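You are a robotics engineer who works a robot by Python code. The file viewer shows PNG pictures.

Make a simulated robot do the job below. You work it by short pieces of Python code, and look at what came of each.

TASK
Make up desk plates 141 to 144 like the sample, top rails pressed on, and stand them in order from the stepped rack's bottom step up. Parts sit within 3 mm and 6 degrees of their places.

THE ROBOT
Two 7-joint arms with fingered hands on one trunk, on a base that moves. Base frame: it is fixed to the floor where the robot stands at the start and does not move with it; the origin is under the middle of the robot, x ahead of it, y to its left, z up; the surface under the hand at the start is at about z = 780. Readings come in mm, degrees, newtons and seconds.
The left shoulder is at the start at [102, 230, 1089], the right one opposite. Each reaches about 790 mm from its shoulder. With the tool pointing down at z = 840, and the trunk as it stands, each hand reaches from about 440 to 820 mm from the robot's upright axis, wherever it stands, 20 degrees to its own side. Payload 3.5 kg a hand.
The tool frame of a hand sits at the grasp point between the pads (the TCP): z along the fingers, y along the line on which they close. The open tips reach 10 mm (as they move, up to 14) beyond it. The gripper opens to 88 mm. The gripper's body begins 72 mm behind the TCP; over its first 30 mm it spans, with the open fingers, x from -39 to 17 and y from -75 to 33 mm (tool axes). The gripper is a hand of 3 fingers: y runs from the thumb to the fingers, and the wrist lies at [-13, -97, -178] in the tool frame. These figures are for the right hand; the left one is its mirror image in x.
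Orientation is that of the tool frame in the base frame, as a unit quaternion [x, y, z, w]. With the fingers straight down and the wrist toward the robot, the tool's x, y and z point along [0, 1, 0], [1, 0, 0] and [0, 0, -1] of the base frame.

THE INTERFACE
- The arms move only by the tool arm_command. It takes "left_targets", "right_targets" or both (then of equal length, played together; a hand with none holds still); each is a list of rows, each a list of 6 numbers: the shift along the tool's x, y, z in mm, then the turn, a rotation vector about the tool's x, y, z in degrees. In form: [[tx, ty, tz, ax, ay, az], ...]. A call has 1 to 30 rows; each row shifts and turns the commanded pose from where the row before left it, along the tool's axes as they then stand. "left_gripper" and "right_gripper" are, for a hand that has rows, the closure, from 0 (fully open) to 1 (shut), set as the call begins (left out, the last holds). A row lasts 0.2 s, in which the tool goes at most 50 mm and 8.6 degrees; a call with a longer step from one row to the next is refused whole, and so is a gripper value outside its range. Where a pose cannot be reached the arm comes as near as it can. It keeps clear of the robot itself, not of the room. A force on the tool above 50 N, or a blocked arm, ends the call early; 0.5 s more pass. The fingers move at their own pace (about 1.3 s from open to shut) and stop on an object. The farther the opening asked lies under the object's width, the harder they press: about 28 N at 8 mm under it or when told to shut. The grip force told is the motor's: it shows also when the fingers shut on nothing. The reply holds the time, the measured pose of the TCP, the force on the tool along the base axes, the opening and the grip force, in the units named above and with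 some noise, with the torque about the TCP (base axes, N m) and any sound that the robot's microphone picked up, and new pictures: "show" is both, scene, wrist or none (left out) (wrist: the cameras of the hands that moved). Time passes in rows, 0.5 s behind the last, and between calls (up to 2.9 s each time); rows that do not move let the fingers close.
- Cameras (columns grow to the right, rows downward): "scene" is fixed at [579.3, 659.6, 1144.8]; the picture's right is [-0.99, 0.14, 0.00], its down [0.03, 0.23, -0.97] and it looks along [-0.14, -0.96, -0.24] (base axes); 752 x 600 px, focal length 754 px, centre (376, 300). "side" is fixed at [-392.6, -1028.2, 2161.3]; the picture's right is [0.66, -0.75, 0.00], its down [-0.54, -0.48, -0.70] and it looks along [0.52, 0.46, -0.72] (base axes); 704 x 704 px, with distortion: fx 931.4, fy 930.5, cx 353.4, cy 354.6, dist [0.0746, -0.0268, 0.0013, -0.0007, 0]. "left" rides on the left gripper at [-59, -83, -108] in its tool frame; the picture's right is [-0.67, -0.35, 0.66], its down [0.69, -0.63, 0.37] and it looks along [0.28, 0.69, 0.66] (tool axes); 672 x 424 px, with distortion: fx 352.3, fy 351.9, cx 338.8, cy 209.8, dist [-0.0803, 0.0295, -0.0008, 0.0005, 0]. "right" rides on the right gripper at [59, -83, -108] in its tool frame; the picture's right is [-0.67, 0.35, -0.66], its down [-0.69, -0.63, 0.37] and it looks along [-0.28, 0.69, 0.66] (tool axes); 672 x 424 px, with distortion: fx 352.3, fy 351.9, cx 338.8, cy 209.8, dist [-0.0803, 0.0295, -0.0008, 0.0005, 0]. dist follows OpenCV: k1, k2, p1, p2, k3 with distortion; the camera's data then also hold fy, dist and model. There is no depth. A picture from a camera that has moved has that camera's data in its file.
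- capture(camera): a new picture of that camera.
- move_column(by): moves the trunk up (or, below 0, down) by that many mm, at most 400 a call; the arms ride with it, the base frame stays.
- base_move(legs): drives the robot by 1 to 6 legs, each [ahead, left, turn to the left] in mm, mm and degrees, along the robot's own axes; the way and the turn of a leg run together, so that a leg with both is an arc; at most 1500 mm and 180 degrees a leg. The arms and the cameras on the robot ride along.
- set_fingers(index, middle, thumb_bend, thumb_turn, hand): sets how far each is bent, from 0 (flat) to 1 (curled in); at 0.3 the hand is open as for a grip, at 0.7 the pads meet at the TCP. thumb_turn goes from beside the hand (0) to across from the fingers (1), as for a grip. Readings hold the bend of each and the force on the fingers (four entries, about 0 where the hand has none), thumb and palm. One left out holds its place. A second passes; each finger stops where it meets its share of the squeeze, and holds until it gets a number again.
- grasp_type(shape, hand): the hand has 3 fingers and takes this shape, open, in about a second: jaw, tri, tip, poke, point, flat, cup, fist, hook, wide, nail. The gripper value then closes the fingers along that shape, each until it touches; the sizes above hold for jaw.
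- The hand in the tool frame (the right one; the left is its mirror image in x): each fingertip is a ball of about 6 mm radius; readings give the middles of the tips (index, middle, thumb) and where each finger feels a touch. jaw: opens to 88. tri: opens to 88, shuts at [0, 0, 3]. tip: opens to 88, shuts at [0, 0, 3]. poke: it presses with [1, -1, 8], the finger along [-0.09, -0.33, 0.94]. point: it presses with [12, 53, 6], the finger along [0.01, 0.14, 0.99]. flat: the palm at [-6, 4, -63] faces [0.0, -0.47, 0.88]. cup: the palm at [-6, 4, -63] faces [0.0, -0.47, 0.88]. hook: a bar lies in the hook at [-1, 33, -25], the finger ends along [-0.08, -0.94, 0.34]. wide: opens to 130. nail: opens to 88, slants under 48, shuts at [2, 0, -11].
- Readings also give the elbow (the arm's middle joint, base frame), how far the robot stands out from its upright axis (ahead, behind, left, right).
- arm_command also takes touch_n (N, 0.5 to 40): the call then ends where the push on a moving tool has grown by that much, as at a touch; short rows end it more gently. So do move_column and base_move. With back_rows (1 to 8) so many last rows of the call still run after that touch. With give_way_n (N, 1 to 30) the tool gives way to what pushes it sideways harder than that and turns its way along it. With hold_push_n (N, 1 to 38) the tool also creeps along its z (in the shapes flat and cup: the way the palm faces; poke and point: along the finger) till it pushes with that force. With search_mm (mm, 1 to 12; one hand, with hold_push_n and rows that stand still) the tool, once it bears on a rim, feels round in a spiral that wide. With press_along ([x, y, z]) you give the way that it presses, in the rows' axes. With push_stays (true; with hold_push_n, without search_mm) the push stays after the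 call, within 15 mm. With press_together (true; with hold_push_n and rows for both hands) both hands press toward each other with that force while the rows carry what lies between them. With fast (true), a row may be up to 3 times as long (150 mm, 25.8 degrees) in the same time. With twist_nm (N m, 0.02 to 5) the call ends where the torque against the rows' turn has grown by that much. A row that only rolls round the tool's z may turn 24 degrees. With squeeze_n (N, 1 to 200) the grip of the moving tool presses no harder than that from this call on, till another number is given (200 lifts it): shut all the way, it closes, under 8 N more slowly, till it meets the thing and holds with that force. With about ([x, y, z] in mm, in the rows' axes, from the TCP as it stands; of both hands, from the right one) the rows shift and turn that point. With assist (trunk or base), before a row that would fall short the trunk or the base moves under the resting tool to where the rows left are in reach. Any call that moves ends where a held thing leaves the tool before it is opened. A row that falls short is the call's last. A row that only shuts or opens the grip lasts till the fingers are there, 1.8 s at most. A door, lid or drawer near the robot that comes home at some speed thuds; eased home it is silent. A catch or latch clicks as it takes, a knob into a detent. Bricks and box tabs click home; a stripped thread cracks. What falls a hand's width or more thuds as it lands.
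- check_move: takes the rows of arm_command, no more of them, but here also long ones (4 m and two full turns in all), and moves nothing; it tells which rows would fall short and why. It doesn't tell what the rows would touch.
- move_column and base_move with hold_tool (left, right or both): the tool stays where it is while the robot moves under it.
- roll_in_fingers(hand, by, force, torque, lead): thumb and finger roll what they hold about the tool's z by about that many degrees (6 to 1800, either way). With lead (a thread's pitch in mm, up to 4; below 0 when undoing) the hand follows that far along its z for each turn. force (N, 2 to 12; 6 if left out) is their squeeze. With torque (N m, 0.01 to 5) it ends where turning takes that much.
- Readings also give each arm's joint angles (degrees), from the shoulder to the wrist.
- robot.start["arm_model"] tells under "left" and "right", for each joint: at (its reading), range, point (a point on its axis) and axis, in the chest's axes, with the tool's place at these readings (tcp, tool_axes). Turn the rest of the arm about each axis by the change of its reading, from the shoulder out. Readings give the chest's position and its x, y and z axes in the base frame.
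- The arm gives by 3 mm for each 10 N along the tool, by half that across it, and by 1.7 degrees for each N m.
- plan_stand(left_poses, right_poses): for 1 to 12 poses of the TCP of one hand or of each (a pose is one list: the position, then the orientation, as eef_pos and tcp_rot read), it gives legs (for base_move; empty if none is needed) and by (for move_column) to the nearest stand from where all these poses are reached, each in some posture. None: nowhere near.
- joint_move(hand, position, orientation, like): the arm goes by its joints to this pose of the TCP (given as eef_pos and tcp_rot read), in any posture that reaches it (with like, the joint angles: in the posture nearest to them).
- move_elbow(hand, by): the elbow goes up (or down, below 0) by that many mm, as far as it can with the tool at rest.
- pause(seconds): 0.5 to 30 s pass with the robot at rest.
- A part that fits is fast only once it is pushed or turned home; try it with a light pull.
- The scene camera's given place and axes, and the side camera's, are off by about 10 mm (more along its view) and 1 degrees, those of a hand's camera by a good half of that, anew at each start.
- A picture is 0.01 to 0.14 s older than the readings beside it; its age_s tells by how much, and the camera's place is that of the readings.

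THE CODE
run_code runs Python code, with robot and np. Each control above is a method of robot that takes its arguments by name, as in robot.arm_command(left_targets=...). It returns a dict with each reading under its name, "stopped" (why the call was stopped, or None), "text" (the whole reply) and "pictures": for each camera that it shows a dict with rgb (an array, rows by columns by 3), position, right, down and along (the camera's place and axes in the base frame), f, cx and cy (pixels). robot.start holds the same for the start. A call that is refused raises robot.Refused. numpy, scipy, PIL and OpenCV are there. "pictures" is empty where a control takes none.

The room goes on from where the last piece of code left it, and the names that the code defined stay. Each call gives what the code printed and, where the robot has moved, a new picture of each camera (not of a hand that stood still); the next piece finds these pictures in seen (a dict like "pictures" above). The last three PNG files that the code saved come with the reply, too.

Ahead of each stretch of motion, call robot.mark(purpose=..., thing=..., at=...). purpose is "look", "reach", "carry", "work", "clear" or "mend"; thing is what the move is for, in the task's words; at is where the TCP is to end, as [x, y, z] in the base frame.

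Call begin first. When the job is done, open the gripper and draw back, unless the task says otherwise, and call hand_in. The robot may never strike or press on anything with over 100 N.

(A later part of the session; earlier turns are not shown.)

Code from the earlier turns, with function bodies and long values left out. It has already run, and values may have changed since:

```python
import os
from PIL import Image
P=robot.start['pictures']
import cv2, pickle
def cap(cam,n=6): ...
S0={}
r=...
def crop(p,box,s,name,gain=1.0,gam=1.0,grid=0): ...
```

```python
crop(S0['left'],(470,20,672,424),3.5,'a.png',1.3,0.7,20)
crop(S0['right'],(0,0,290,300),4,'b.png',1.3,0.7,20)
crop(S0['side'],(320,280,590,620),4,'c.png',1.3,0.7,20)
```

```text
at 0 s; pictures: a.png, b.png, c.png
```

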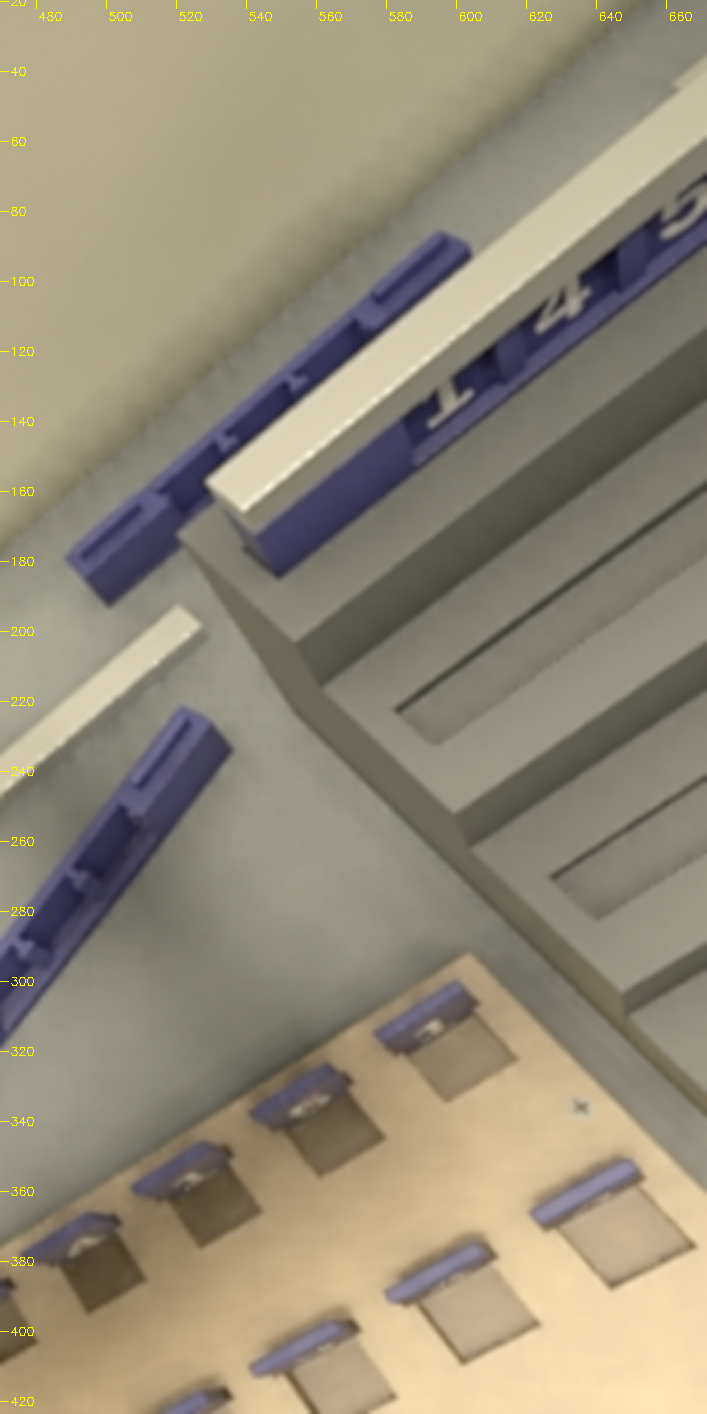

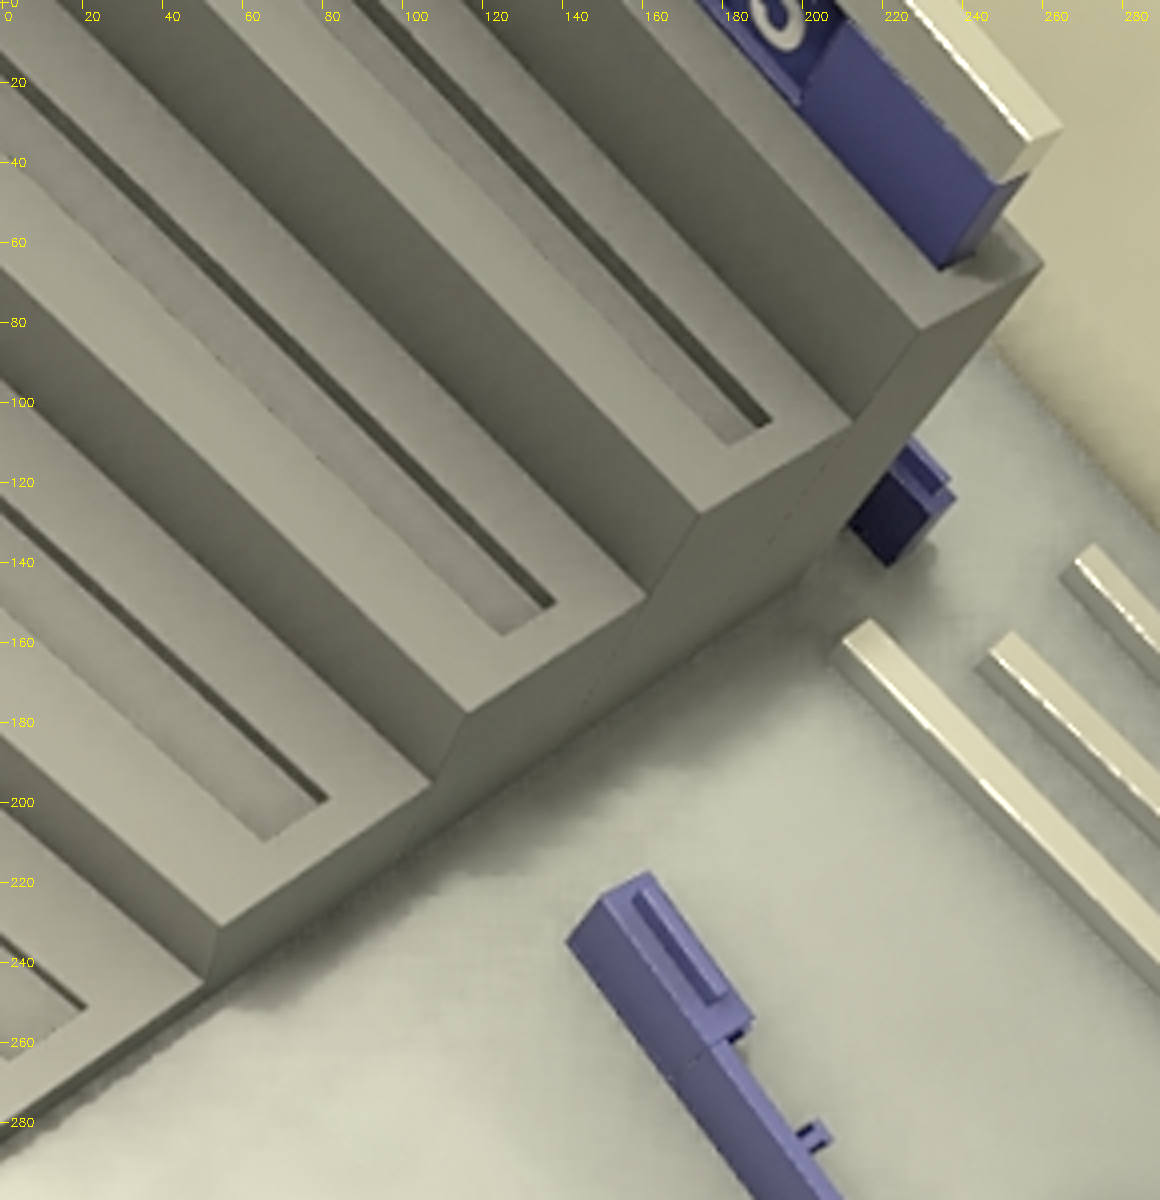

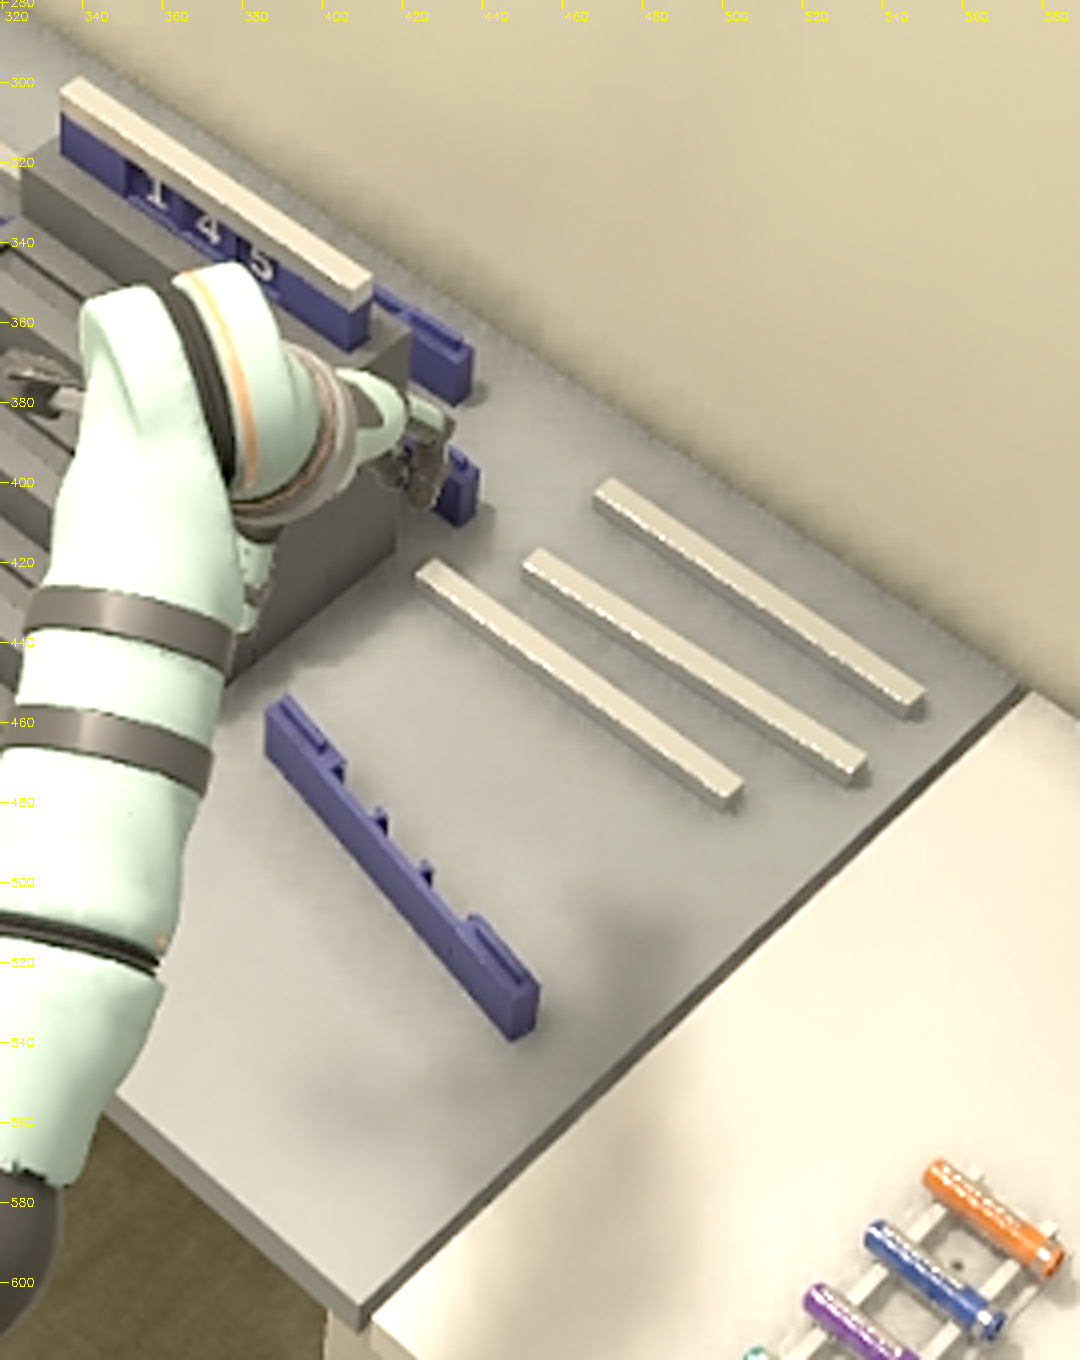

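```python
from scipy.spatial.transform import Rotation as Rot
from scipy.optimize import least_squares
np.set_printoptions(precision=2,suppress=True,linewidth=160)
def Rz(d): return Rot.from_euler('z',d,degrees=True).as_matrix()
def RV(v): return Rot.from_rotvec(np.radians(v)).as_matrix()
def orth(M):
    u,s,v=np.linalg.svd(M); return u@v
class Cam:
    def __init__(s,p,corr=np.zeros(6)):
        s.R0=orth(np.array([p['right'],p['down'],p['along']]).T); s.t0=np.array(p['position'],float)
        s.fx=p['f']; s.fy=p.get('fy',p['f']); s.cx=p['cx']; s.cy=p['cy']; s.d=np.array(p.get('dist',np.zeros(5)),float)
        s.set(corr)
    def set(s,c):
        s.t=s.t0+s.R0@np.asarray(c[:3]); s.R=s.R0@RV(c[3:6]); return s
    def proj(s,X):
        X=np.asarray(X,float); q=(X-s.t)@s.R; x=q[...,0]/q[...,2]; y=q[...,1]/q[...,2]
        k1,k2,p1,p2,k3=s.d; r=x*x+y*y; g=1+k1*r+k2*r*r+k3*r**3
        return np.stack([s.fx*(x*g+2*p1*x*y+p2*(r+2*x*x))+s.cx, s.fy*(y*g+p1*(r+2*y*y)+2*p2*x*y)+s.cy],-1)
    def ray(s,uv):
        uv=np.asarray(uv,float); x0=(uv[...,0]-s.cx)/s.fx; y0=(uv[...,1]-s.cy)/s.fy; x=x0.copy(); y=y0.copy()
        k1,k2,p1,p2,k3=s.d
        for i in range(25):
            r=x*x+y*y; g=1+k1*r+k2*r*r+k3*r**3
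            x,y=(x0-2*p1*x*y-p2*(r+2*x*x))/g,(y0-p1*(r+2*y*y)-2*p2*x*y)/g
        return np.stack([x,y,np.ones_like(x)],-1)@s.R.T
    def onz(s,uv,z):
        d=s.ray(uv); return s.t+d*((z-s.t[2])/d[...,2])[...,None]
def px(b,s,x,y): return np.array([b[0]+x/s-.5,b[1]+y/s-.5])
obs=[]
def add(cam,b,s,L):
    for k,x,y in L: obs.append((cam,k,px(b,s,x,y)))
# keys: ('s',step,back?,left?) step corner ; ('g',step,back?,left?) groove corner; ('t',far?,left?) tray corner
add('scene',(235,240),4,[(('s',4,1,1),68,335),(('s',4,0,1),262,330),(('s',4,1,-1),104,166),(('s',4,0,-1),260,161),(('s',3,1,1),264,460),(('s',3,0,1),454,456),(('s',3,1,-1),263,267),(('s',3,0,-1),414,266),(('s',2,1,1),456,581),(('s',2,0,1),642,577),(('s',2,0,-1),566,364),(('s',1,1,1),641,699),(('s',1,0,1),824,693),(('s',1,0,-1),714,461),(('s',0,1,1),822,813),(('s',0,0,-1),857,554),(('b',1),80,890),
 (('g',3,1,-1),317,273),(('g',3,0,-1),363,272),(('g',3,0,1),387,442),(('g',2,1,-1),473,374),(('g',2,0,-1),518,373),(('g',2,0,1),573,562),(('g',1,1,-1),622,471),(('g',1,0,-1),668,470),(('g',1,0,1),754,680),(('g',0,0,-1),812,566),(('g',0,0,1),930,793)])
add('right',(0,0),4,[(('s',4,1,-1),1043,263),(('s',4,0,-1),920,330),(('s',3,1,-1),853,421),(('s',3,0,-1),699,514),(('s',2,1,-1),647,595),(('s',2,0,-1),468,713),(('s',1,1,-1),433,782),(('s',1,0,-1),222,927),(('s',0,1,-1),205,983),(('g',3,1,-1),772,421),(('g',3,0,-1),729,446),(('g',2,1,-1),556,602),(('g',2,0,-1),503,636),(('g',1,1,-1),329,799),(('g',1,0,-1),266,841),(('g',0,1,-1),88,1007),(('g',0,0,-1),10,1061)])
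add('left',(470,20),3.5,[(('s',4,1,1),178,535),(('s',4,0,1),298,642),(('s',3,1,1),322,686),(('s',3,0,1),455,815),(('s',2,1,1),472,846),(('s',2,0,1),622,992),(('s',1,1,1),629,1015),(('g',3,1,1),394,710),(('g',3,0,1),437,745),(('g',2,1,1),550,877),(('g',2,0,1),598,920),(('t',1,-1),470,953)])
add('side',(150,290),6,[(('s',4,0,1),1051,186),(('s',3,0,1),941,340),(('s',2,0,1),830,492),(('s',1,0,1),720,652),(('s',0,0,1),607,812),(('g',3,1,1),1030,305),(('g',3,0,1),1001,325),(('g',2,1,1),921,459),(('g',2,0,1),889,483),(('g',1,1,1),811,616),(('g',1,0,1),779,638),(('g',0,1,1),701,770),(('g',0,0,1),668,795),(('t',-1,1),88,433),(('t',-1,-1),538,805)])
add('side',(320,280),4,[(('s',4,1,-1),410,330),(('b',-1),396,548)])
add('scene',(345,415),5,[(('t',1,-1),63,178),(('t',-1,-1),795,152),(('t',-1,1),1181,779),(('t',1,1),177,832)])
# holder corners: ('h',name,end(+1 = holder's left),back(+1),top?)
add('scene',(140,350),5,[(('h','A',1,1,1),750,943),(('h','A',1,-1,1),829,931),(('h','A',1,1,0),750,1127),(('h','A',1,-1,0),831,1111),(('h','A',-1,1,1),495,481),
  (('h','B',1,1,1),75,485),(('h','B',1,-1,1),143,484),(('h','B',1,1,0),81,631),(('h','B',1,-1,0),151,629),(('h','B',-1,-1,1),249,170),
  (('h','C',-1,-1,1),362,369),(('h','C',-1,1,1),426,368),(('h','C',-1,-1,0),367,506),(('h','C',-1,1,0),430,505),(('h','C',1,1,1),502,91),
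  (('r',0,1,1,1),189,1021),(('r',0,1,-1,1),276,1018),(('r',0,1,1,0),192,1089),(('r',0,1,-1,0),279,1086),(('r',0,-1,1,1),292,524),(('r',0,-1,-1,1),358,523),
  (('r',3,1,1,1),259,125),(('r',3,1,-1,1),311,123),(('r',3,1,-1,0),312,166)])
add('left',(420,180),7,[(('h','A',-1,1,1),714,290),(('h','A',-1,-1,1),768,318),(('h','A',-1,-1,0),817,379),(('h','A',1,1,1),122,1048),(('h','A',1,-1,1),175,1095),(('h','A',1,-1,0),243,1112),(('r',0,-1,1,1),708,88),(('r',0,-1,-1,1),755,130),(('r',0,1,1,1),31,660),(('r',0,1,-1,1),63,709),(('h','B',1,-1,0),569,96)])
add('left',(470,20),3.5,[(('h','B',1,1,1),66,558),(('h','B',-1,1,1),441,230),(('h','B',-1,-1,1),468,244)])
add('right',(120,90),4,[(('h','D',-1,-1,1),169,511),(('h','D',-1,1,1),122,536),(('h','D',-1,1,0),85,582),(('h','D',1,-1,1),612,1110),(('h','D',1,1,1),578,1150),(('h','D',1,1,0),516,1155),(('h','C',1,-1,1),477,138),(('h','C',1,1,0),408,208),
  (('r',1,1,1,1),391,258),(('r',1,1,-1,1),361,281),(('r',1,-1,1,1),793,673),(('r',1,-1,-1,1),775,699),(('r',2,1,1,1),532,270),(('r',2,1,-1,1),508,290),(('r',2,-1,1,1),908,636),(('r',2,-1,-1,1),893,661),(('r',3,1,1,1),614,182),(('r',3,1,-1,1),593,201),(('r',3,-1,1,1),946,544),(('r',3,-1,-1,1),934,566)])
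add('side',(320,280),4,[(('h','D',-1,1,1),264,712),(('h','D',1,1,0),512,1042),(('h','D',1,-1,1),541,986),(('h','D',1,-1,0),537,1026),(('h','C',1,1,0),458,528),(('h','C',1,-1,1),480,468),(('h','B',-1,-1,0),455,407),(('h','B',-1,1,1),474,347),
  (('r',1,1,1,1),435,558),(('r',1,1,-1,1),416,573),(('r',1,-1,1,1),744,783),(('r',1,-1,-1,1),725,799),(('r',2,1,1,1),540,547),(('r',2,1,-1,1),522,563),(('r',2,-1,1,1),867,760),(('r',2,-1,-1,1),849,775),(('r',3,1,1,1),612,477),(('r',3,1,-1,1),593,491),(('r',3,-1,1,1),925,692),(('r',3,-1,-1,1),907,707)])
G=dict(zt=780,rx=440,ry=-120,ra=0,D=44,H=35,h0=8,W=190,go=0,gw=14,gl=165,tx=470,ty=150,ta=0,tX=150,tY=200,tH=14,hL=160,hW=12,hH=24,rL=160,rW=12,rH=9,
 Ax=620,Ay=130,Aa=-20,Bx=750,By=-20,Ba=0,Cx=690,Cy=-80,Ca=180,Dx=480,Dy=-350,Da=160,x0=690,y0=130,a0=0,x1=630,y1=-330,a1=0,x2=690,y2=-330,a2=0,x3=750,y3=-330,a3=0)
def P3(k,g):
    zt=g['zt']
    if k[0]=='s': l=[(k[1]+k[2])*g['D'],k[3]*g['W']/2,g['h0']+k[1]*g['H']]; o=(g['rx'],g['ry'],g['ra'])
    if k[0]=='b': l=[5*g['D'],k[1]*g['W']/2,0]; o=(g['rx'],g['ry'],g['ra'])
    if k[0]=='g': l=[(k[1]+.5)*g['D']+g['go']+(k[2]-.5)*g['gw'],k[3]*g['gl']/2,g['h0']+k[1]*g['H']]; o=(g['rx'],g['ry'],g['ra'])
    if k[0]=='t': l=[k[1]*g['tX']/2,k[2]*g['tY']/2,g['tH']]; o=(g['tx'],g['ty'],g['ta'])
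    if k[0]=='h': l=[k[3]*g['hW']/2,k[2]*g['hL']/2,k[4]*g['hH']]; o=[g[k[1]+c] for c in 'xya']
    if k[0]=='r': l=[k[3]*g['rW']/2,k[2]*g['rL']/2,k[4]*g['rH']]; o=[g[c+str(k[1])] for c in 'xya']
    return Rz(o[2])@l+[o[0],o[1],zt]
cn=['scene','side','left','right']; C0={c:Cam(S0[c]) for c in cn}; ks=list(G)
def res(v):
    g=dict(zip(ks,v)); c=v[len(ks):].reshape(4,6)
    for i,n in enumerate(cn): C0[n].set(c[i])
    r=[(C0[n].proj(P3(k,g))-uv)/.5 for n,k,uv in obs]
    pr=[c[i]/(np.array([6,6,12,.7,.7,.7]) if i<2 else np.array([3,3,4,.4,.4,.4])) for i in range(4)]
    return np.concatenate(r+pr+[[(g['zt']-780)/5]])
sol=least_squares(res,np.r_[list(G.values()),np.zeros(24)],loss='soft_l1',x_scale='jac')
G=dict(zip(ks,sol.x)); r=res(sol.x); CC=dict(zip(cn,sol.x[len(ks):].reshape(4,6)))
print({k:round(v,1) for k,v in G.items()}); print(CC)
e=r[:2*len(obs)].reshape(-1,2)*.5; print(np.sqrt((e**2).mean()))
for o,x in zip(obs,e):
    if np.hypot(*x)>1: print(o,x)
```

```text
{'zt': np.float64(779.7), 'rx': np.float64(338.0), 'ry': np.float64(-205.0), 'ra': np.float64(-2.9), 'D': np.float64(50.5), 'H': np.float64(35.1), 'h0': np.float64(15.4), 'W': np.float64(207.6), 'go': np.float64(-0.1), 'gw': np.float64(14.9), 'gl': np.float64(189.3), 'tx': np.float64(413.5), 'ty': np.float64(29.4), 'ta': np.float64(-3.0), 'tX': np.float64(159.2), 'tY': np.float64(234.6), 'tH': np.float64(17.4), 'hL': np.float64(189.0), 'hW': np.float64(13.5), 'hH': np.float64(33.0), 'rL': np.float64(189.9), 'rW': np.float64(14.0), 'rH': np.float64(12.5), 'Ax': np.float64(582.4), 'Ay': np.float64(5.7), 'Aa': np.float64(13.8), 'Bx': np.float64(687.3), 'By': np.float64(-189.3), 'Ba': np.float64(-1.5), 'Cx': np.float64(628.7), 'Cy': np.float64(-242.4), 'Ca': np.float64(176.2), 'Dx': np.float64(429.2), 'Dy':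 np.float64(-447.7), 'Da': np.float64(165.2), 'x0': np.float64(649.5), 'y0': np.float64(-19.0), 'a0': np.float64(-0.6), 'x1': np.float64(572.1), 'y1': np.float64(-440.4), 'a1': np.float64(-3.1), 'x2': np.float64(616.5), 'y2': np.float64(-474.1), 'a2': np.float64(-0.1), 'x3': np.float64(672.1), 'y3': np.float64(-472.2), 'a3': np.float64(-2.9)}
{'scene': array([-3.66, -0.79, 11.24,  0.  ,  0.42, -0.36]), 'side': array([  0.06, -12.79,  -3.6 ,   0.27,  -0.31,  -0.3 ]), 'left': array([-0.55, -0.81, -0.74, -0.16,  0.2 , -0.3 ]), 'right': array([-3.12,  1.76, -0.02,  0.72, -0.09,  0.36])}
0.2777646562056111
('scene', ('g', 3, 0, 1), array([331.25, 350.  ])) [-0.01  1.06]
('scene', ('g', 2, 0, 1), array([377.75, 380.  ])) [0.29 0.98]
('side', ('h', 'D', -1, 1, 1), array([385.5, 457.5])) [ 0.38 -1.01]
at 0 s; pictures: none, as the robot has not moved
```

```python
for n in cn: C0[n].set(CC[n])
def tri(L):
    A=np.zeros((3,3)); b=np.zeros(3)
    for c,uv in L:
        d=c.ray(uv); d/=np.linalg.norm(d); M=np.eye(3)-np.outer(d,d); A+=M; b+=M@c.t
    X=np.linalg.solve(A,b); return X,[np.round(c.proj(X)-uv,1) for c,uv in L]
ob2=[]
def add2(cam,b,s,L):
    for k,x,y in L: ob2.append((cam,k,px(b,s,x,y)))
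# (row 0 near..2 far, col 0 right..4 left, left side?, back?, top?)
add2('scene',(345,415),5,[((2,4,1,1,1),239,636),((2,4,1,-1,1),260,635),((2,4,-1,1,1),217,537),((2,4,-1,-1,1),237,536),((2,4,1,1,0),238,793),((2,4,1,-1,0),260,792),
((1,4,1,1,1),622,617),((1,4,1,-1,1),643,616),((1,4,-1,1,1),585,523),((1,4,-1,-1,1),604,522),((1,4,1,1,0),618,771),((1,4,1,-1,0),639,770),
((0,4,1,1,1),999,596),((0,4,1,-1,1),1020,595),((0,4,-1,1,1),945,506),((0,4,-1,-1,1),964,505),((0,4,1,1,0),991,751),((0,4,1,-1,0),1012,750),
((0,0,-1,1,1),682,58),((0,0,-1,-1,1),698,57),((0,0,1,-1,1),732,117),((1,0,-1,1,1),401,65),((1,0,-1,-1,1),419,64),((1,0,1,-1,1),442,124),((2,0,-1,1,1),115,75),((2,0,-1,-1,1),133,74)])
add2('side',(150,290),6,[((0,0,1,-1,1),506,643),((0,0,-1,1,1),573,686),((0,4,1,-1,1),150,355),((0,4,-1,1,1),213,395),((2,4,1,-1,1),431,180),((2,4,-1,1,1),494,217),((1,0,1,-1,1),648,547),((1,0,-1,1,1),714,587)])
add2('left',(470,20),3.5,[((1,0,1,1,1),529,1212),((1,0,-1,1,1),629,1157),((1,0,-1,-1,1),637,1170),((1,0,1,-1,1),537,1225),((2,0,1,1,1),373,1033),((2,0,-1,1,1),458,980)])
T=dict(x0=-55,dx=60,y0=-90,dy=45,w=28,t=4,top=45)
def PT(k,t): return Rz(G['ta'])@[t['x0']+k[0]*t['dx']+k[3]*t['t']/2,t['y0']+k[1]*t['dy']+k[2]*t['w']/2,t['top'] if k[4] else G['tH']]+[G['tx'],G['ty'],G['zt']]
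s2=least_squares(lambda v:np.concatenate([C0[n].proj(PT(k,dict(zip(T,v))))-uv for n,k,uv in ob2]),list(T.values()),loss='soft_l1')
T=dict(zip(T,s2.x)); print({k:round(float(v),1) for k,v in T.items()}, np.sqrt((s2.fun**2).mean()))
def loc(X,n): return (X-[G[n+'x'],G[n+'y'],G['zt']])@Rz(G[n+'a'])
for nm,x,y in [('blk end back',232,684),('blk end front',274,657),('T1 front a',336,760),('T1 front b',353,780),('T1 root a',311,770),('T1 root b',328,797),('T2 front a',419,869),('T2 front b',435,887),('blk2 front',510,977),('blk2 root',479,1003)]:
    print(nm,loc(C0['right'].onz(px((120,90),4,x,y),G['zt']+G['hH']),'D'))
crop(S0['right'],(175,245,255,350),12,'a.png',1.5,0.7,10)
crop(S0['scene'],(235,430,315,580),8,'b.png',1.5,0.7,10)
crop(S0['right'],(160,0,280,90),9,'c.png',1.5,0.7,10)
```

```text
{'x0': -53.4, 'dx': 60.5, 'y0': -92.9, 'dy': 46.5, 'w': 29.4, 't': 3.4, 'top': 44.6} 0.2821735080243907
blk end back [  5.91 -50.43  32.96]
blk end front [ -6.78 -50.47  32.96]
T1 front a [ -3.95 -20.64  32.96]
T1 front b [ -4.41 -14.1   32.96]
T1 root a [  2.74 -22.27  32.96]
T1 root b [  3.35 -14.44  32.96]
T2 front a [-4.38 13.79 32.96]
T2 front b [-4.92 19.92 32.96]
blk2 front [-6.46 50.17 32.96]
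blk2 root [ 4.12 49.4  32.96]
at 0 s; pictures: a.png, b.png, c.png
```

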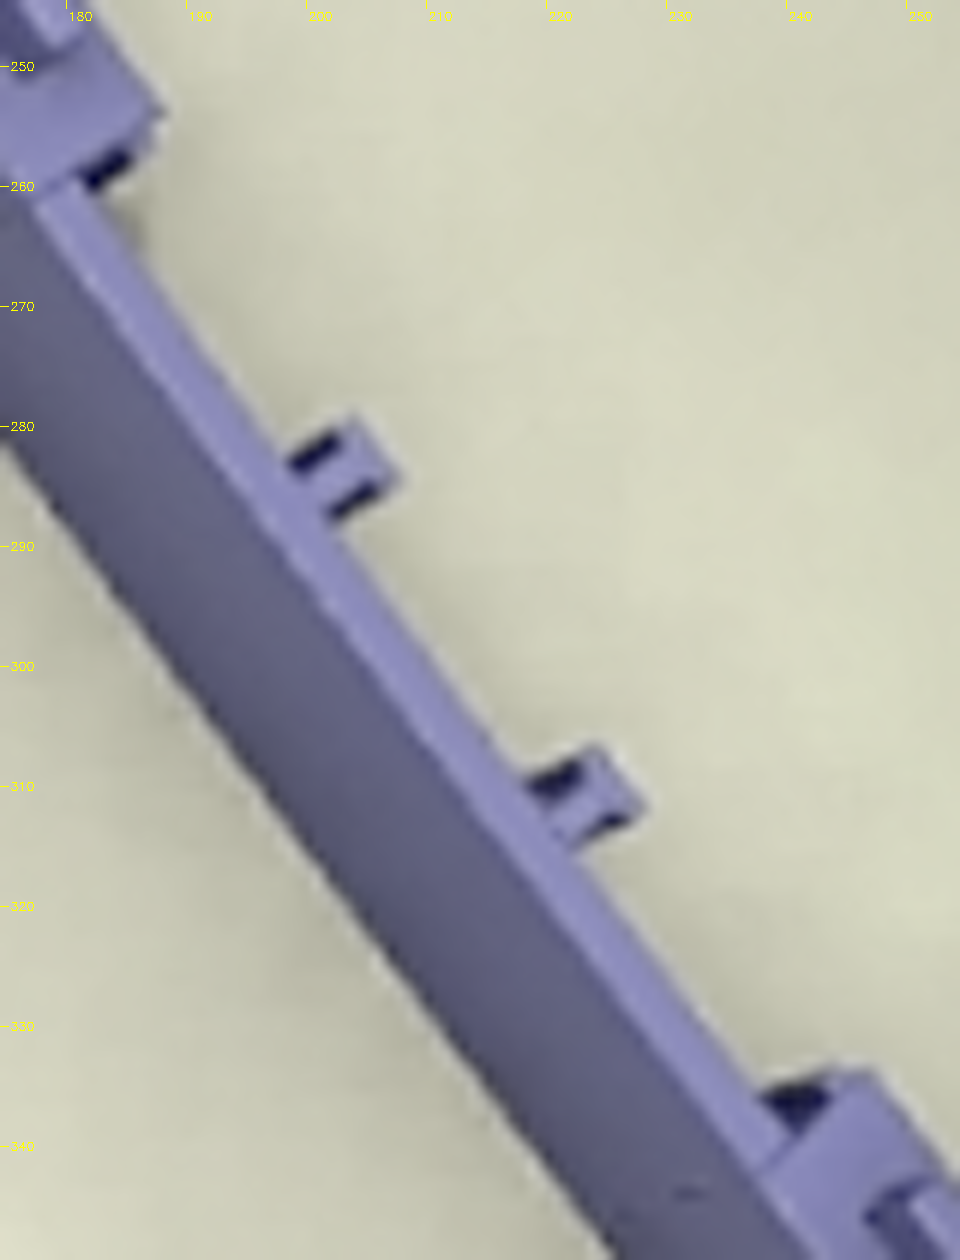

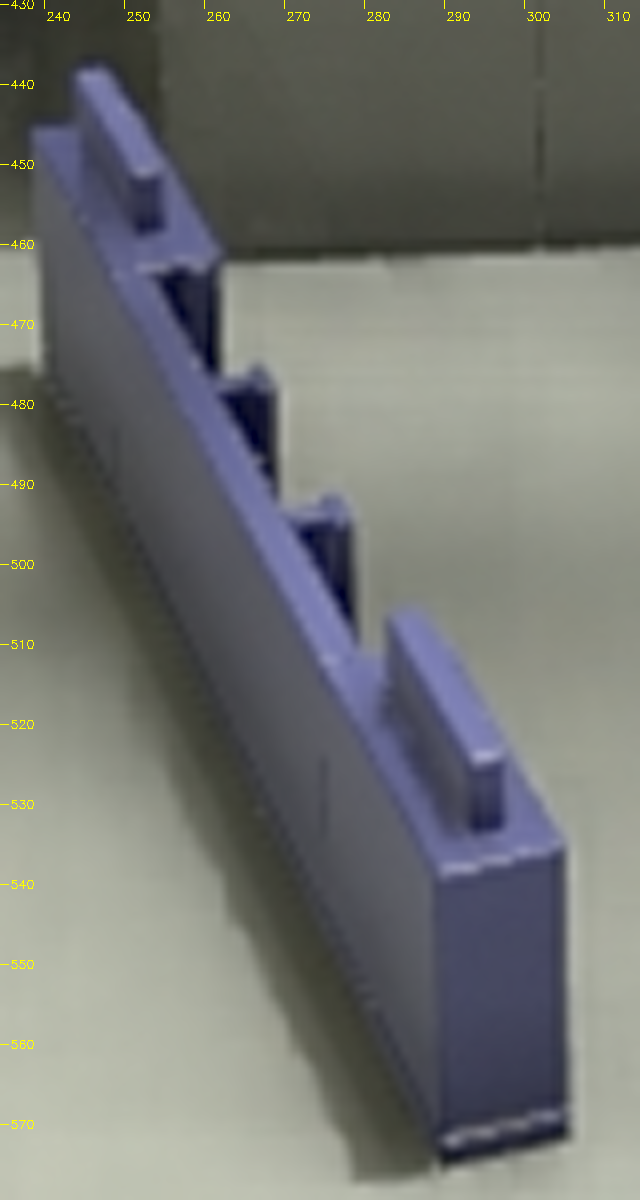

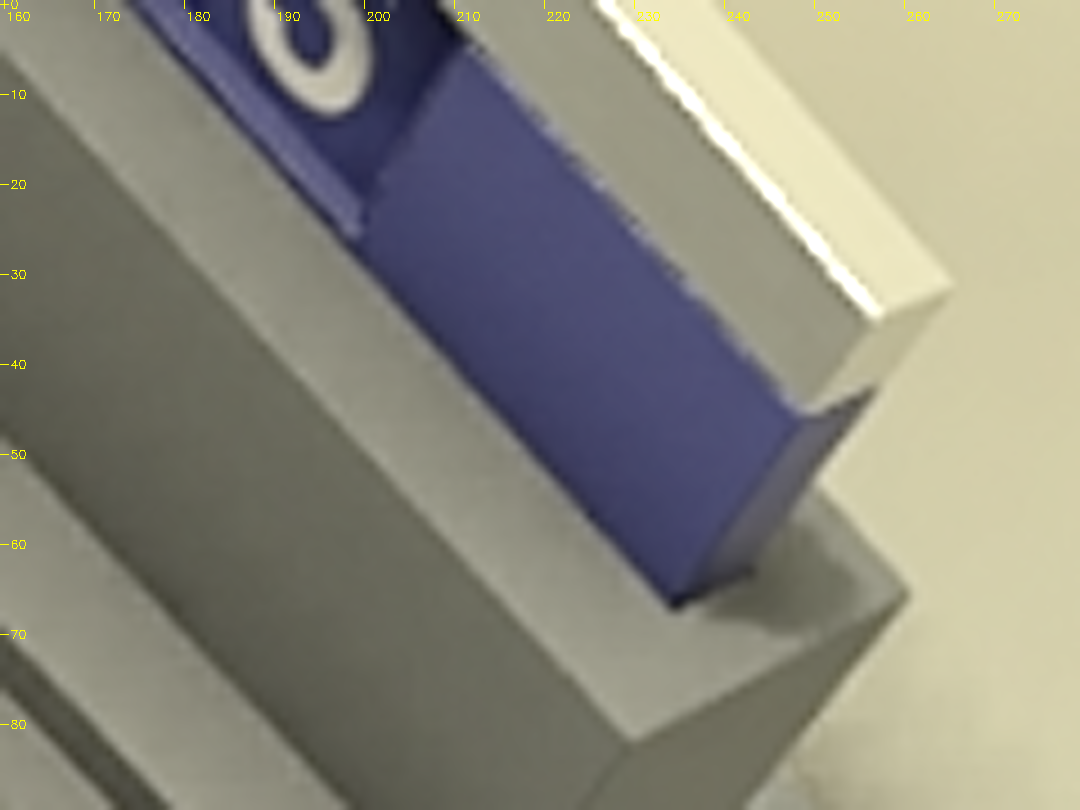

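```python
zt=G['zt']
for c,uv in [('side',(311,272)),('side',(574,452)),('side',(410,605)),('side',(165,364)),('left',(376,259)),('right',(369,224)),('scene',(182,340)),('scene',(452,334)),('scene',(50,599)),('scene',(640,599))]:
    print(c,uv,C0[c].onz(np.array(uv,float),zt))
print('wall at floor', C0['side'].onz(np.array([171.,345]),0),C0['side'].onz(np.array([171.,345]),80))
crop(S0['scene'],(340,10,560,200),5,'a.png',1.5,0.7,20)
crop(S0['side'],(150,100,300,240),7,'b.png',1.2,0.8,20)
crop(S0['scene'],(0,0,400,420),2.5,'c.png',1.5,0.7,20)
```

```text
side (311, 272) [758.76 136.57 779.67]
side (574, 452) [ 713.34 -595.21  779.67]
side (410, 605) [ 258.83 -568.38  779.67]
side (165, 364) [346.42 158.78 779.67]
left (376, 259) [751.   139.36 779.67]
right (369, 224) [ 714.11 -595.67  779.67]
scene (182, 340) [ 717.9  -592.69  779.67]
scene (452, 334) [ 260.9  -572.34  779.67]
scene (50, 599) [750.8  105.14 779.67]
scene (640, 599) [297.77 168.47 779.67]
wall at floor [826.54 873.02   0.  ] [781.84 803.18  80.  ]
at 0 s; pictures: a.png, b.png, c.png
```

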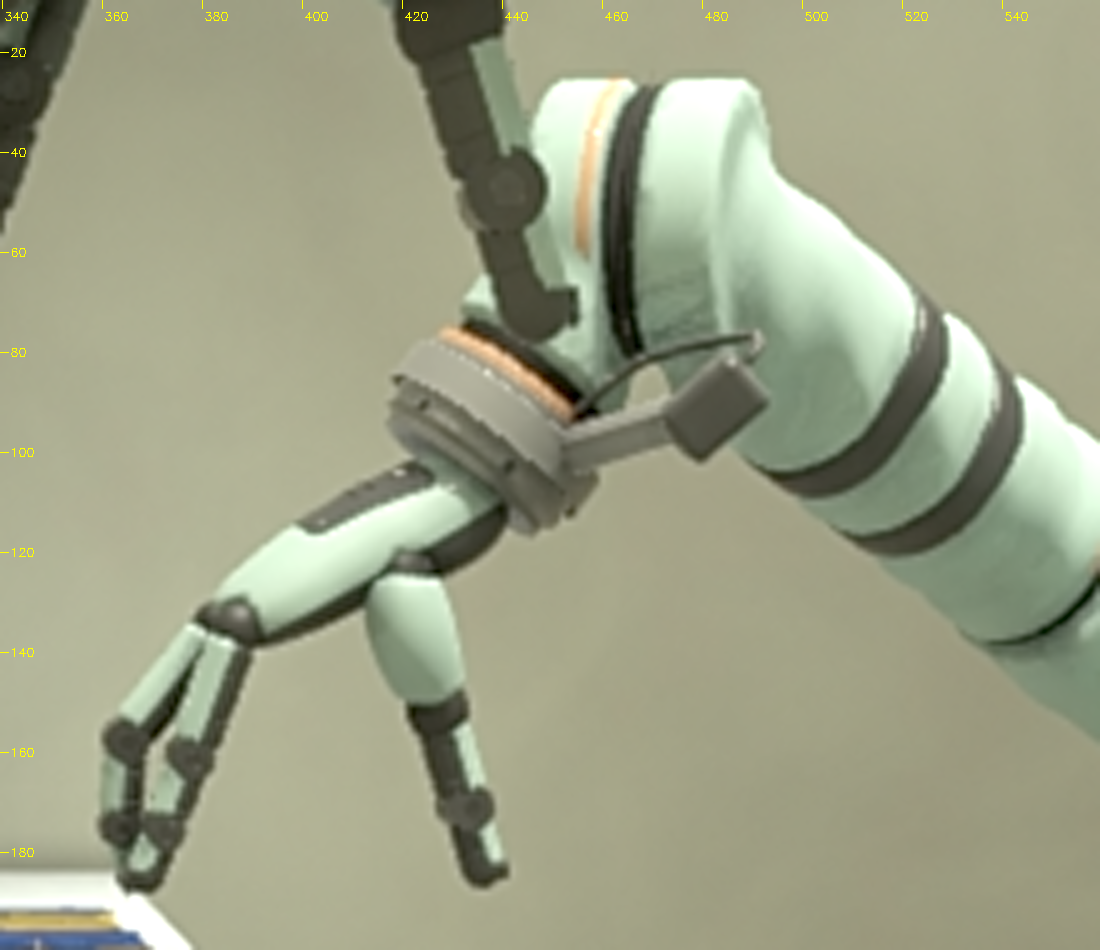

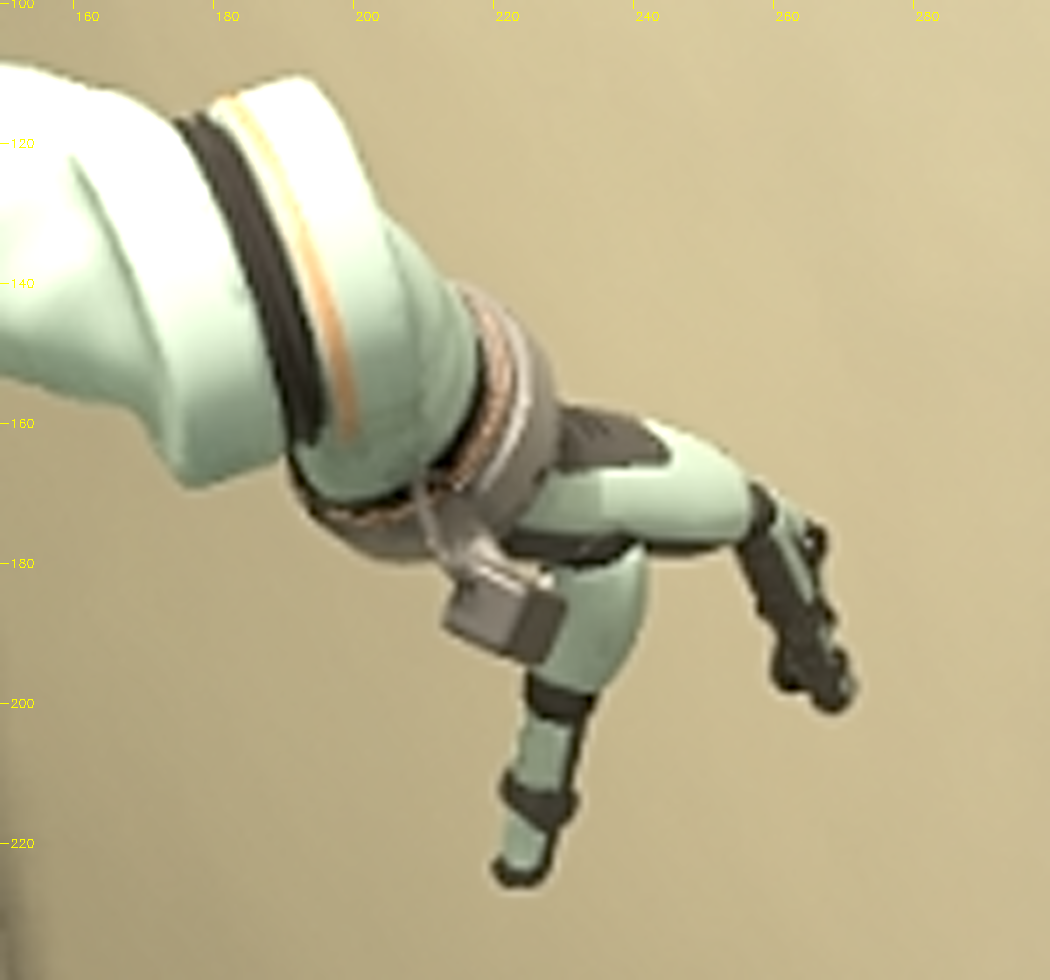

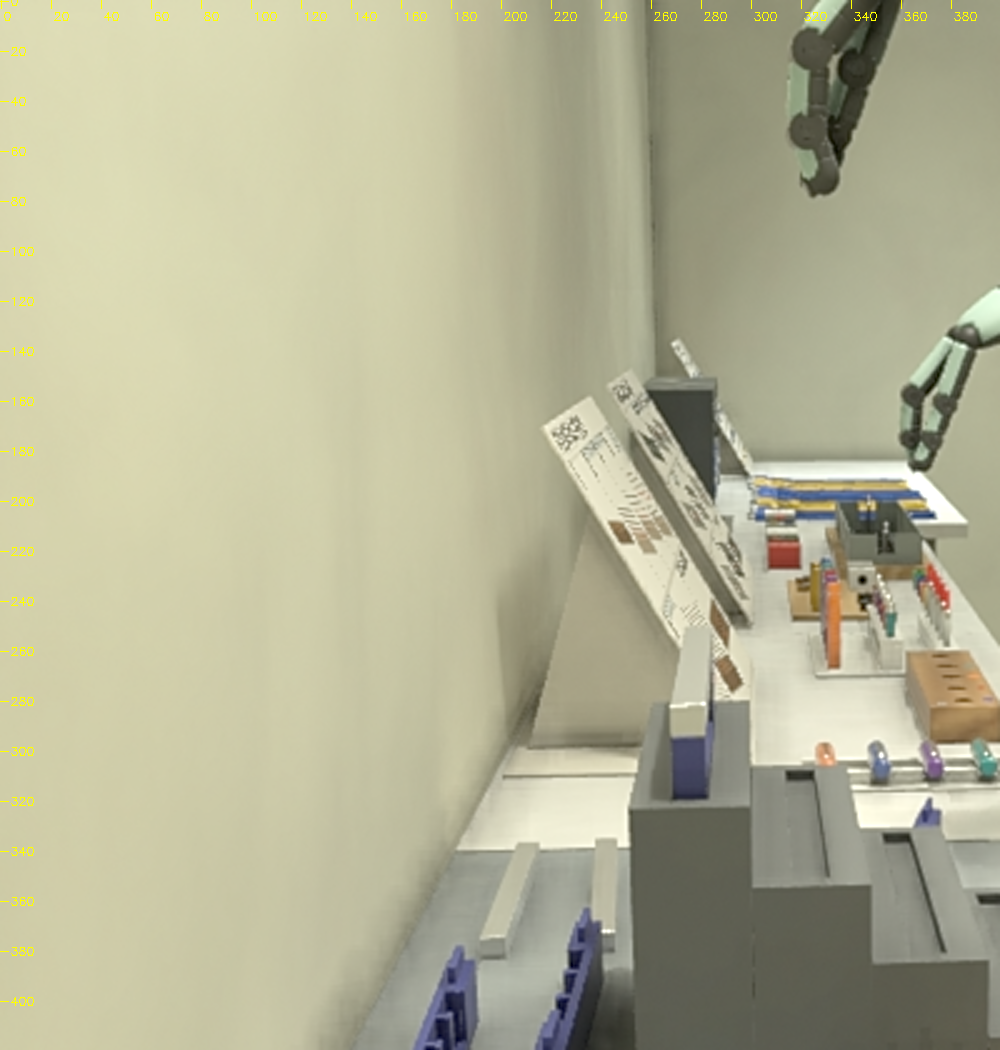

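```python
st=robot.start
def pose(r,h): return np.array(r[h+'_eef_pos'],float),Rot.from_quat(r[h+'_tcp_rot']).as_matrix()
pR,RR=pose(st,'right')
def ony(c,uv,y):
    d=c.ray(uv); return c.t+d*(y-c.t[1])/d[1]
for nm,x,y,dx in [('thumb tip',487,868,0),('thumb j2',465,805,0),('thumb j1',438,712,0),('thumb base',415,570,0),('idx tip',140,872,5),('idx j2',165,830,5),('idx j1',190,757,5),('idx knuckle',232,620,5),('mid j2',118,825,-9),('mid j1',125,738,-9),('flange top',395,385,-13),('flange bot',560,520,-13),('cam',715,405,59),('wrist top',650,80,-13),('wrist low',640,380,-13)]:
    print(nm,(ony(C0['scene'],px((340,10),5,x,y),pR[1]+dx)-pR)@RR)
AM=st['arm_model']
def chest(r): return np.array(r['chest position'],float),orth(np.array(r['chest axes']).T)
def fk(h,q,ch):
    m=AM[h]; R=np.eye(3); t=np.zeros(3); pts=[]; axs=[]
    for i in range(7):
        p=np.array(m['point'][i]); a=np.array(m['axis'][i]); a=a/np.linalg.norm(a)
        pts.append(R@p+t); axs.append(R@a)
        Ri=RV(a*(q[i]-m['at'][i])); t=t+R@(p-Ri@p); R=R@Ri
    cp,cR=ch
    return cR@(R@m['tcp']+t)+cp, cR@R@orth(np.array(m['tool_axes']).T), np.array(pts)@cR.T+cp, np.array(axs)@cR.T
for h in ['left','right']:
    p,R,pts,ax=fk(h,AM[h]['at'],chest(st)); print(h,p,'\n',pts,'\n',(pts[-2:]-p)@R, ax[-2:]@R)
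print(st['text'])
```

```text
thumb tip [ -0.   -43.88  -0.95]
thumb j2 [ -0.   -36.89 -19.15]
thumb j1 [ -0.   -28.31 -45.7 ]
thumb base [ -0.   -20.73 -85.57]
idx tip [ 5.   59.1  -1.01]
idx j2 [  5.    51.9  -12.88]
idx j1 [  5.    44.78 -33.43]
idx knuckle [  5.    32.96 -71.62]
mid j2 [ -9.    63.6  -13.34]
mid j1 [ -9.    61.59 -38.09]
flange top [ -13.    -16.64 -136.9 ]
flange bot [-13.   -66.13 -99.75]
cam [  59.    -90.15 -129.84]
wrist top [ -13.    -88.73 -220.86]
wrist low [ -13.    -88.65 -139.06]
left [ 464.05    1.93 1183.98] 
 [[  81.68  172.81 1059.66]
 [ 101.34  229.57 1090.26]
 [ 163.09  255.88 1150.74]
 [ 312.67  289.65 1298.19]
 [ 343.71  205.4  1332.  ]
 [ 366.94   14.66 1361.64]
 [ 400.12   14.72 1317.8 ]] 
 [[  12.66  -96.78 -177.84]
 [  12.74  -63.68 -133.94]] [[ 0.39 -0.92  0.07]
 [ 0.   -0.6  -0.8 ]]
right [ 366.95 -434.48 1053.83] 
 [[  81.71 -173.19 1059.64]
 [  71.92 -239.6  1065.3 ]
 [  54.15 -328.1  1068.31]
 [  36.38 -538.84 1091.55]
 [ 116.47 -527.11 1142.94]
 [ 269.86 -446.95 1231.55]
 [ 302.95 -446.98 1187.73]] 
 [[ -12.65  -96.86 -177.83]
 [ -12.64  -63.83 -133.96]] [[-0.49  0.87 -0.03]
 [-0.    0.6   0.8 ]]
clock: 0.0
left_eef_pos: [467.9, -0.4, 1179.4]
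left_tcp_rot: [0.707, 0.707, 0.0, -0.001]
left_force: [0.6, 0.2, -1.0]
left_wrist_torque: [0.02, 0.02, -0.05]
left_finger_gap: 87.6
left_grip_force: 0.2
left_shape: jaw
left_bend: [0.3, 0.3, 0.3, 0.97]
left_finger forces: [0.0, 0.1, 0.1, 0.1, 0.1, 0.0]
left_fingertips: [[-4.9, 48.9, 1.7], [9.4, 50.4, 3.0], [0.6, -49.9, 0.6]]
left_joint angles: [144.1, 48.4, -78.1, 95.9, 134.7, -113.6, 116.6]
left_elbow: [312.3, 288.9, 1297.4]
right_eef_pos: [370.6, -436.3, 1049.3]
right_tcp_rot: [0.707, 0.707, -0.001, -0.001]
right_force: [-0.1, 0.7, 1.1]
right_wrist_torque: [-0.02, -0.02, 0.02]
right_finger_gap: 87.2
right_grip_force: 0.1
right_shape: jaw
right_bend: [0.3, 0.3, 0.3, 0.97]
right_finger forces: [0.0, 0.0, 0.0, 0.1, 0.0, 0.1]
right_fingertips: [[4.1, 49.2, 2.1], [-8.8, 49.4, 3.0], [-0.2, -49.9, 0.5]]
right_joint angles: [-33.1, 85.9, 79.6, 122.9, 126.8, -100.7, 55.5]
right_elbow: [36.6, -538.4, 1090.2]
trunk travel left (down, up): [-150.0, 305.0]
robot x, y, heading: [-0.7, 1.0, -0.2]
stands out: [532.0, 234.0, 343.0, 607.0]
chest position: [45.9, -1.8, 1068.0]
chest axes: [[0.9696, 0.0004, -0.2445], [0.0, 1.0, 0.0015], [0.2445, -0.0015, 0.9696]]
at 0 s; pictures: none, as the robot has not moved
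```

```python
r=robot.capture(camera='left'); print(r.keys())
R0=np.array([[0,1,0],[1,0,0],[0,0,-1.]])
def ori(yaw=0,roll=0,pitch=0):
    # roll>0: hand comes from the left (wrist to +y at yaw 0); pitch>0: wrist leans forward over the TCP
    return Rz(yaw)@RV([-roll,0,0])@RV([0,pitch,0])@R0
print(ori(0,30)[:,2],ori(0,0,20)[:,2])
def ik(h,p,R,q0,ch,w=0.02):
    rg=np.array(AM[h]['range']); q0=np.clip(q0,rg[:,0]+2.1,rg[:,1]-2.1)
    def f(q):
        a,b,_,_=fk(h,q,ch); return np.r_[a-p,np.degrees(Rot.from_matrix(b@R.T).as_rotvec())*3,w*(q-q0)]
    s=least_squares(f,q0,bounds=(rg[:,0]+2,rg[:,1]-2),max_nfev=60); return s.x,np.linalg.norm(s.fun[:6])
def rel(p0,Ra,p1,Rb): return list(np.r_[Ra.T@(p1-p0),np.degrees(Rot.from_matrix(Ra.T@Rb).as_rotvec())])
def chk(h,poses,start=None):
    p,R=start or pose(st,h); rows=[]
    for p1,R1 in poses:
        p1=np.array(p1,float); rows.append([float(x) for x in rel(p,R,p1,R1)]); p,R=p1,R1
    return robot.check_move(**{h+'_targets':rows})['text']
print(chk('right',[([429,-448,900],ori(y)) for y in [0,45,90,120,145,165]]+[([429,-448,810],ori(165))]))
print(chk('right',[([429,-448,900],ori(-y)) for y in [0,45,90,120,150,180,195]]+[([429,-448,810],ori(165))]))
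print(chk('left',[([400,30,900],ori(-3)),([360,-60,822],ori(-3)),([360,125,822],ori(-3)),([480,120,822],ori(-3)),([480,-66,822],ori(-3)),([582,6,822],ori(14)),([650,-19,790],ori(0)),([690,-110,900],ori(0,35)),([690,-110,805],ori(0,35))]))
```

```text
dict_keys(['stopped', 'text', 'taken', 'pictures'])
[ 0.   -0.5  -0.87] [-0.34  0.   -0.94]
right hand would fall short: row 4, 5, 6, 7 (row 4: joint 5 at its end (1 is at the shoulder); short by 2.0 mm and 23.0 degrees; another posture of the arm reaches the last pose; with assist the robot looks for a place from which the rows are in reach)
right fingertips at the last pose, as now bent (base frame): [[379.0, -439.0, 811.0], [382.0, -425.0, 810.0], [476.0, -460.0, 812.0]]
right hand would fall short: row 4, 5, 6, 7, 8 (row 4: joint 2, 7 at its end (1 is at the shoulder); short by 1.0 mm and 7.0 degrees; another posture of the arm reaches the last pose; with assist the robot looks for a place from which the rows are in reach)
right fingertips at the last pose, as now bent (base frame): [[379.0, -439.0, 811.0], [382.0, -425.0, 810.0], [476.0, -460.0, 812.0]]
left hand would fall short: row 3, 4 (row 3: joint 4, 7 at its end (1 is at the shoulder); short by 69.0 mm and 0.0 degrees; another posture of the arm reaches the last pose; with assist the robot looks for a place from which the rows are in reach)
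left fingertips at the last pose, as now bent (base frame): [[738.0, -114.0, 809.0], [739.0, -103.0, 801.0], [639.0, -109.0, 807.0]]
at 0 s; pictures: scene, side
```

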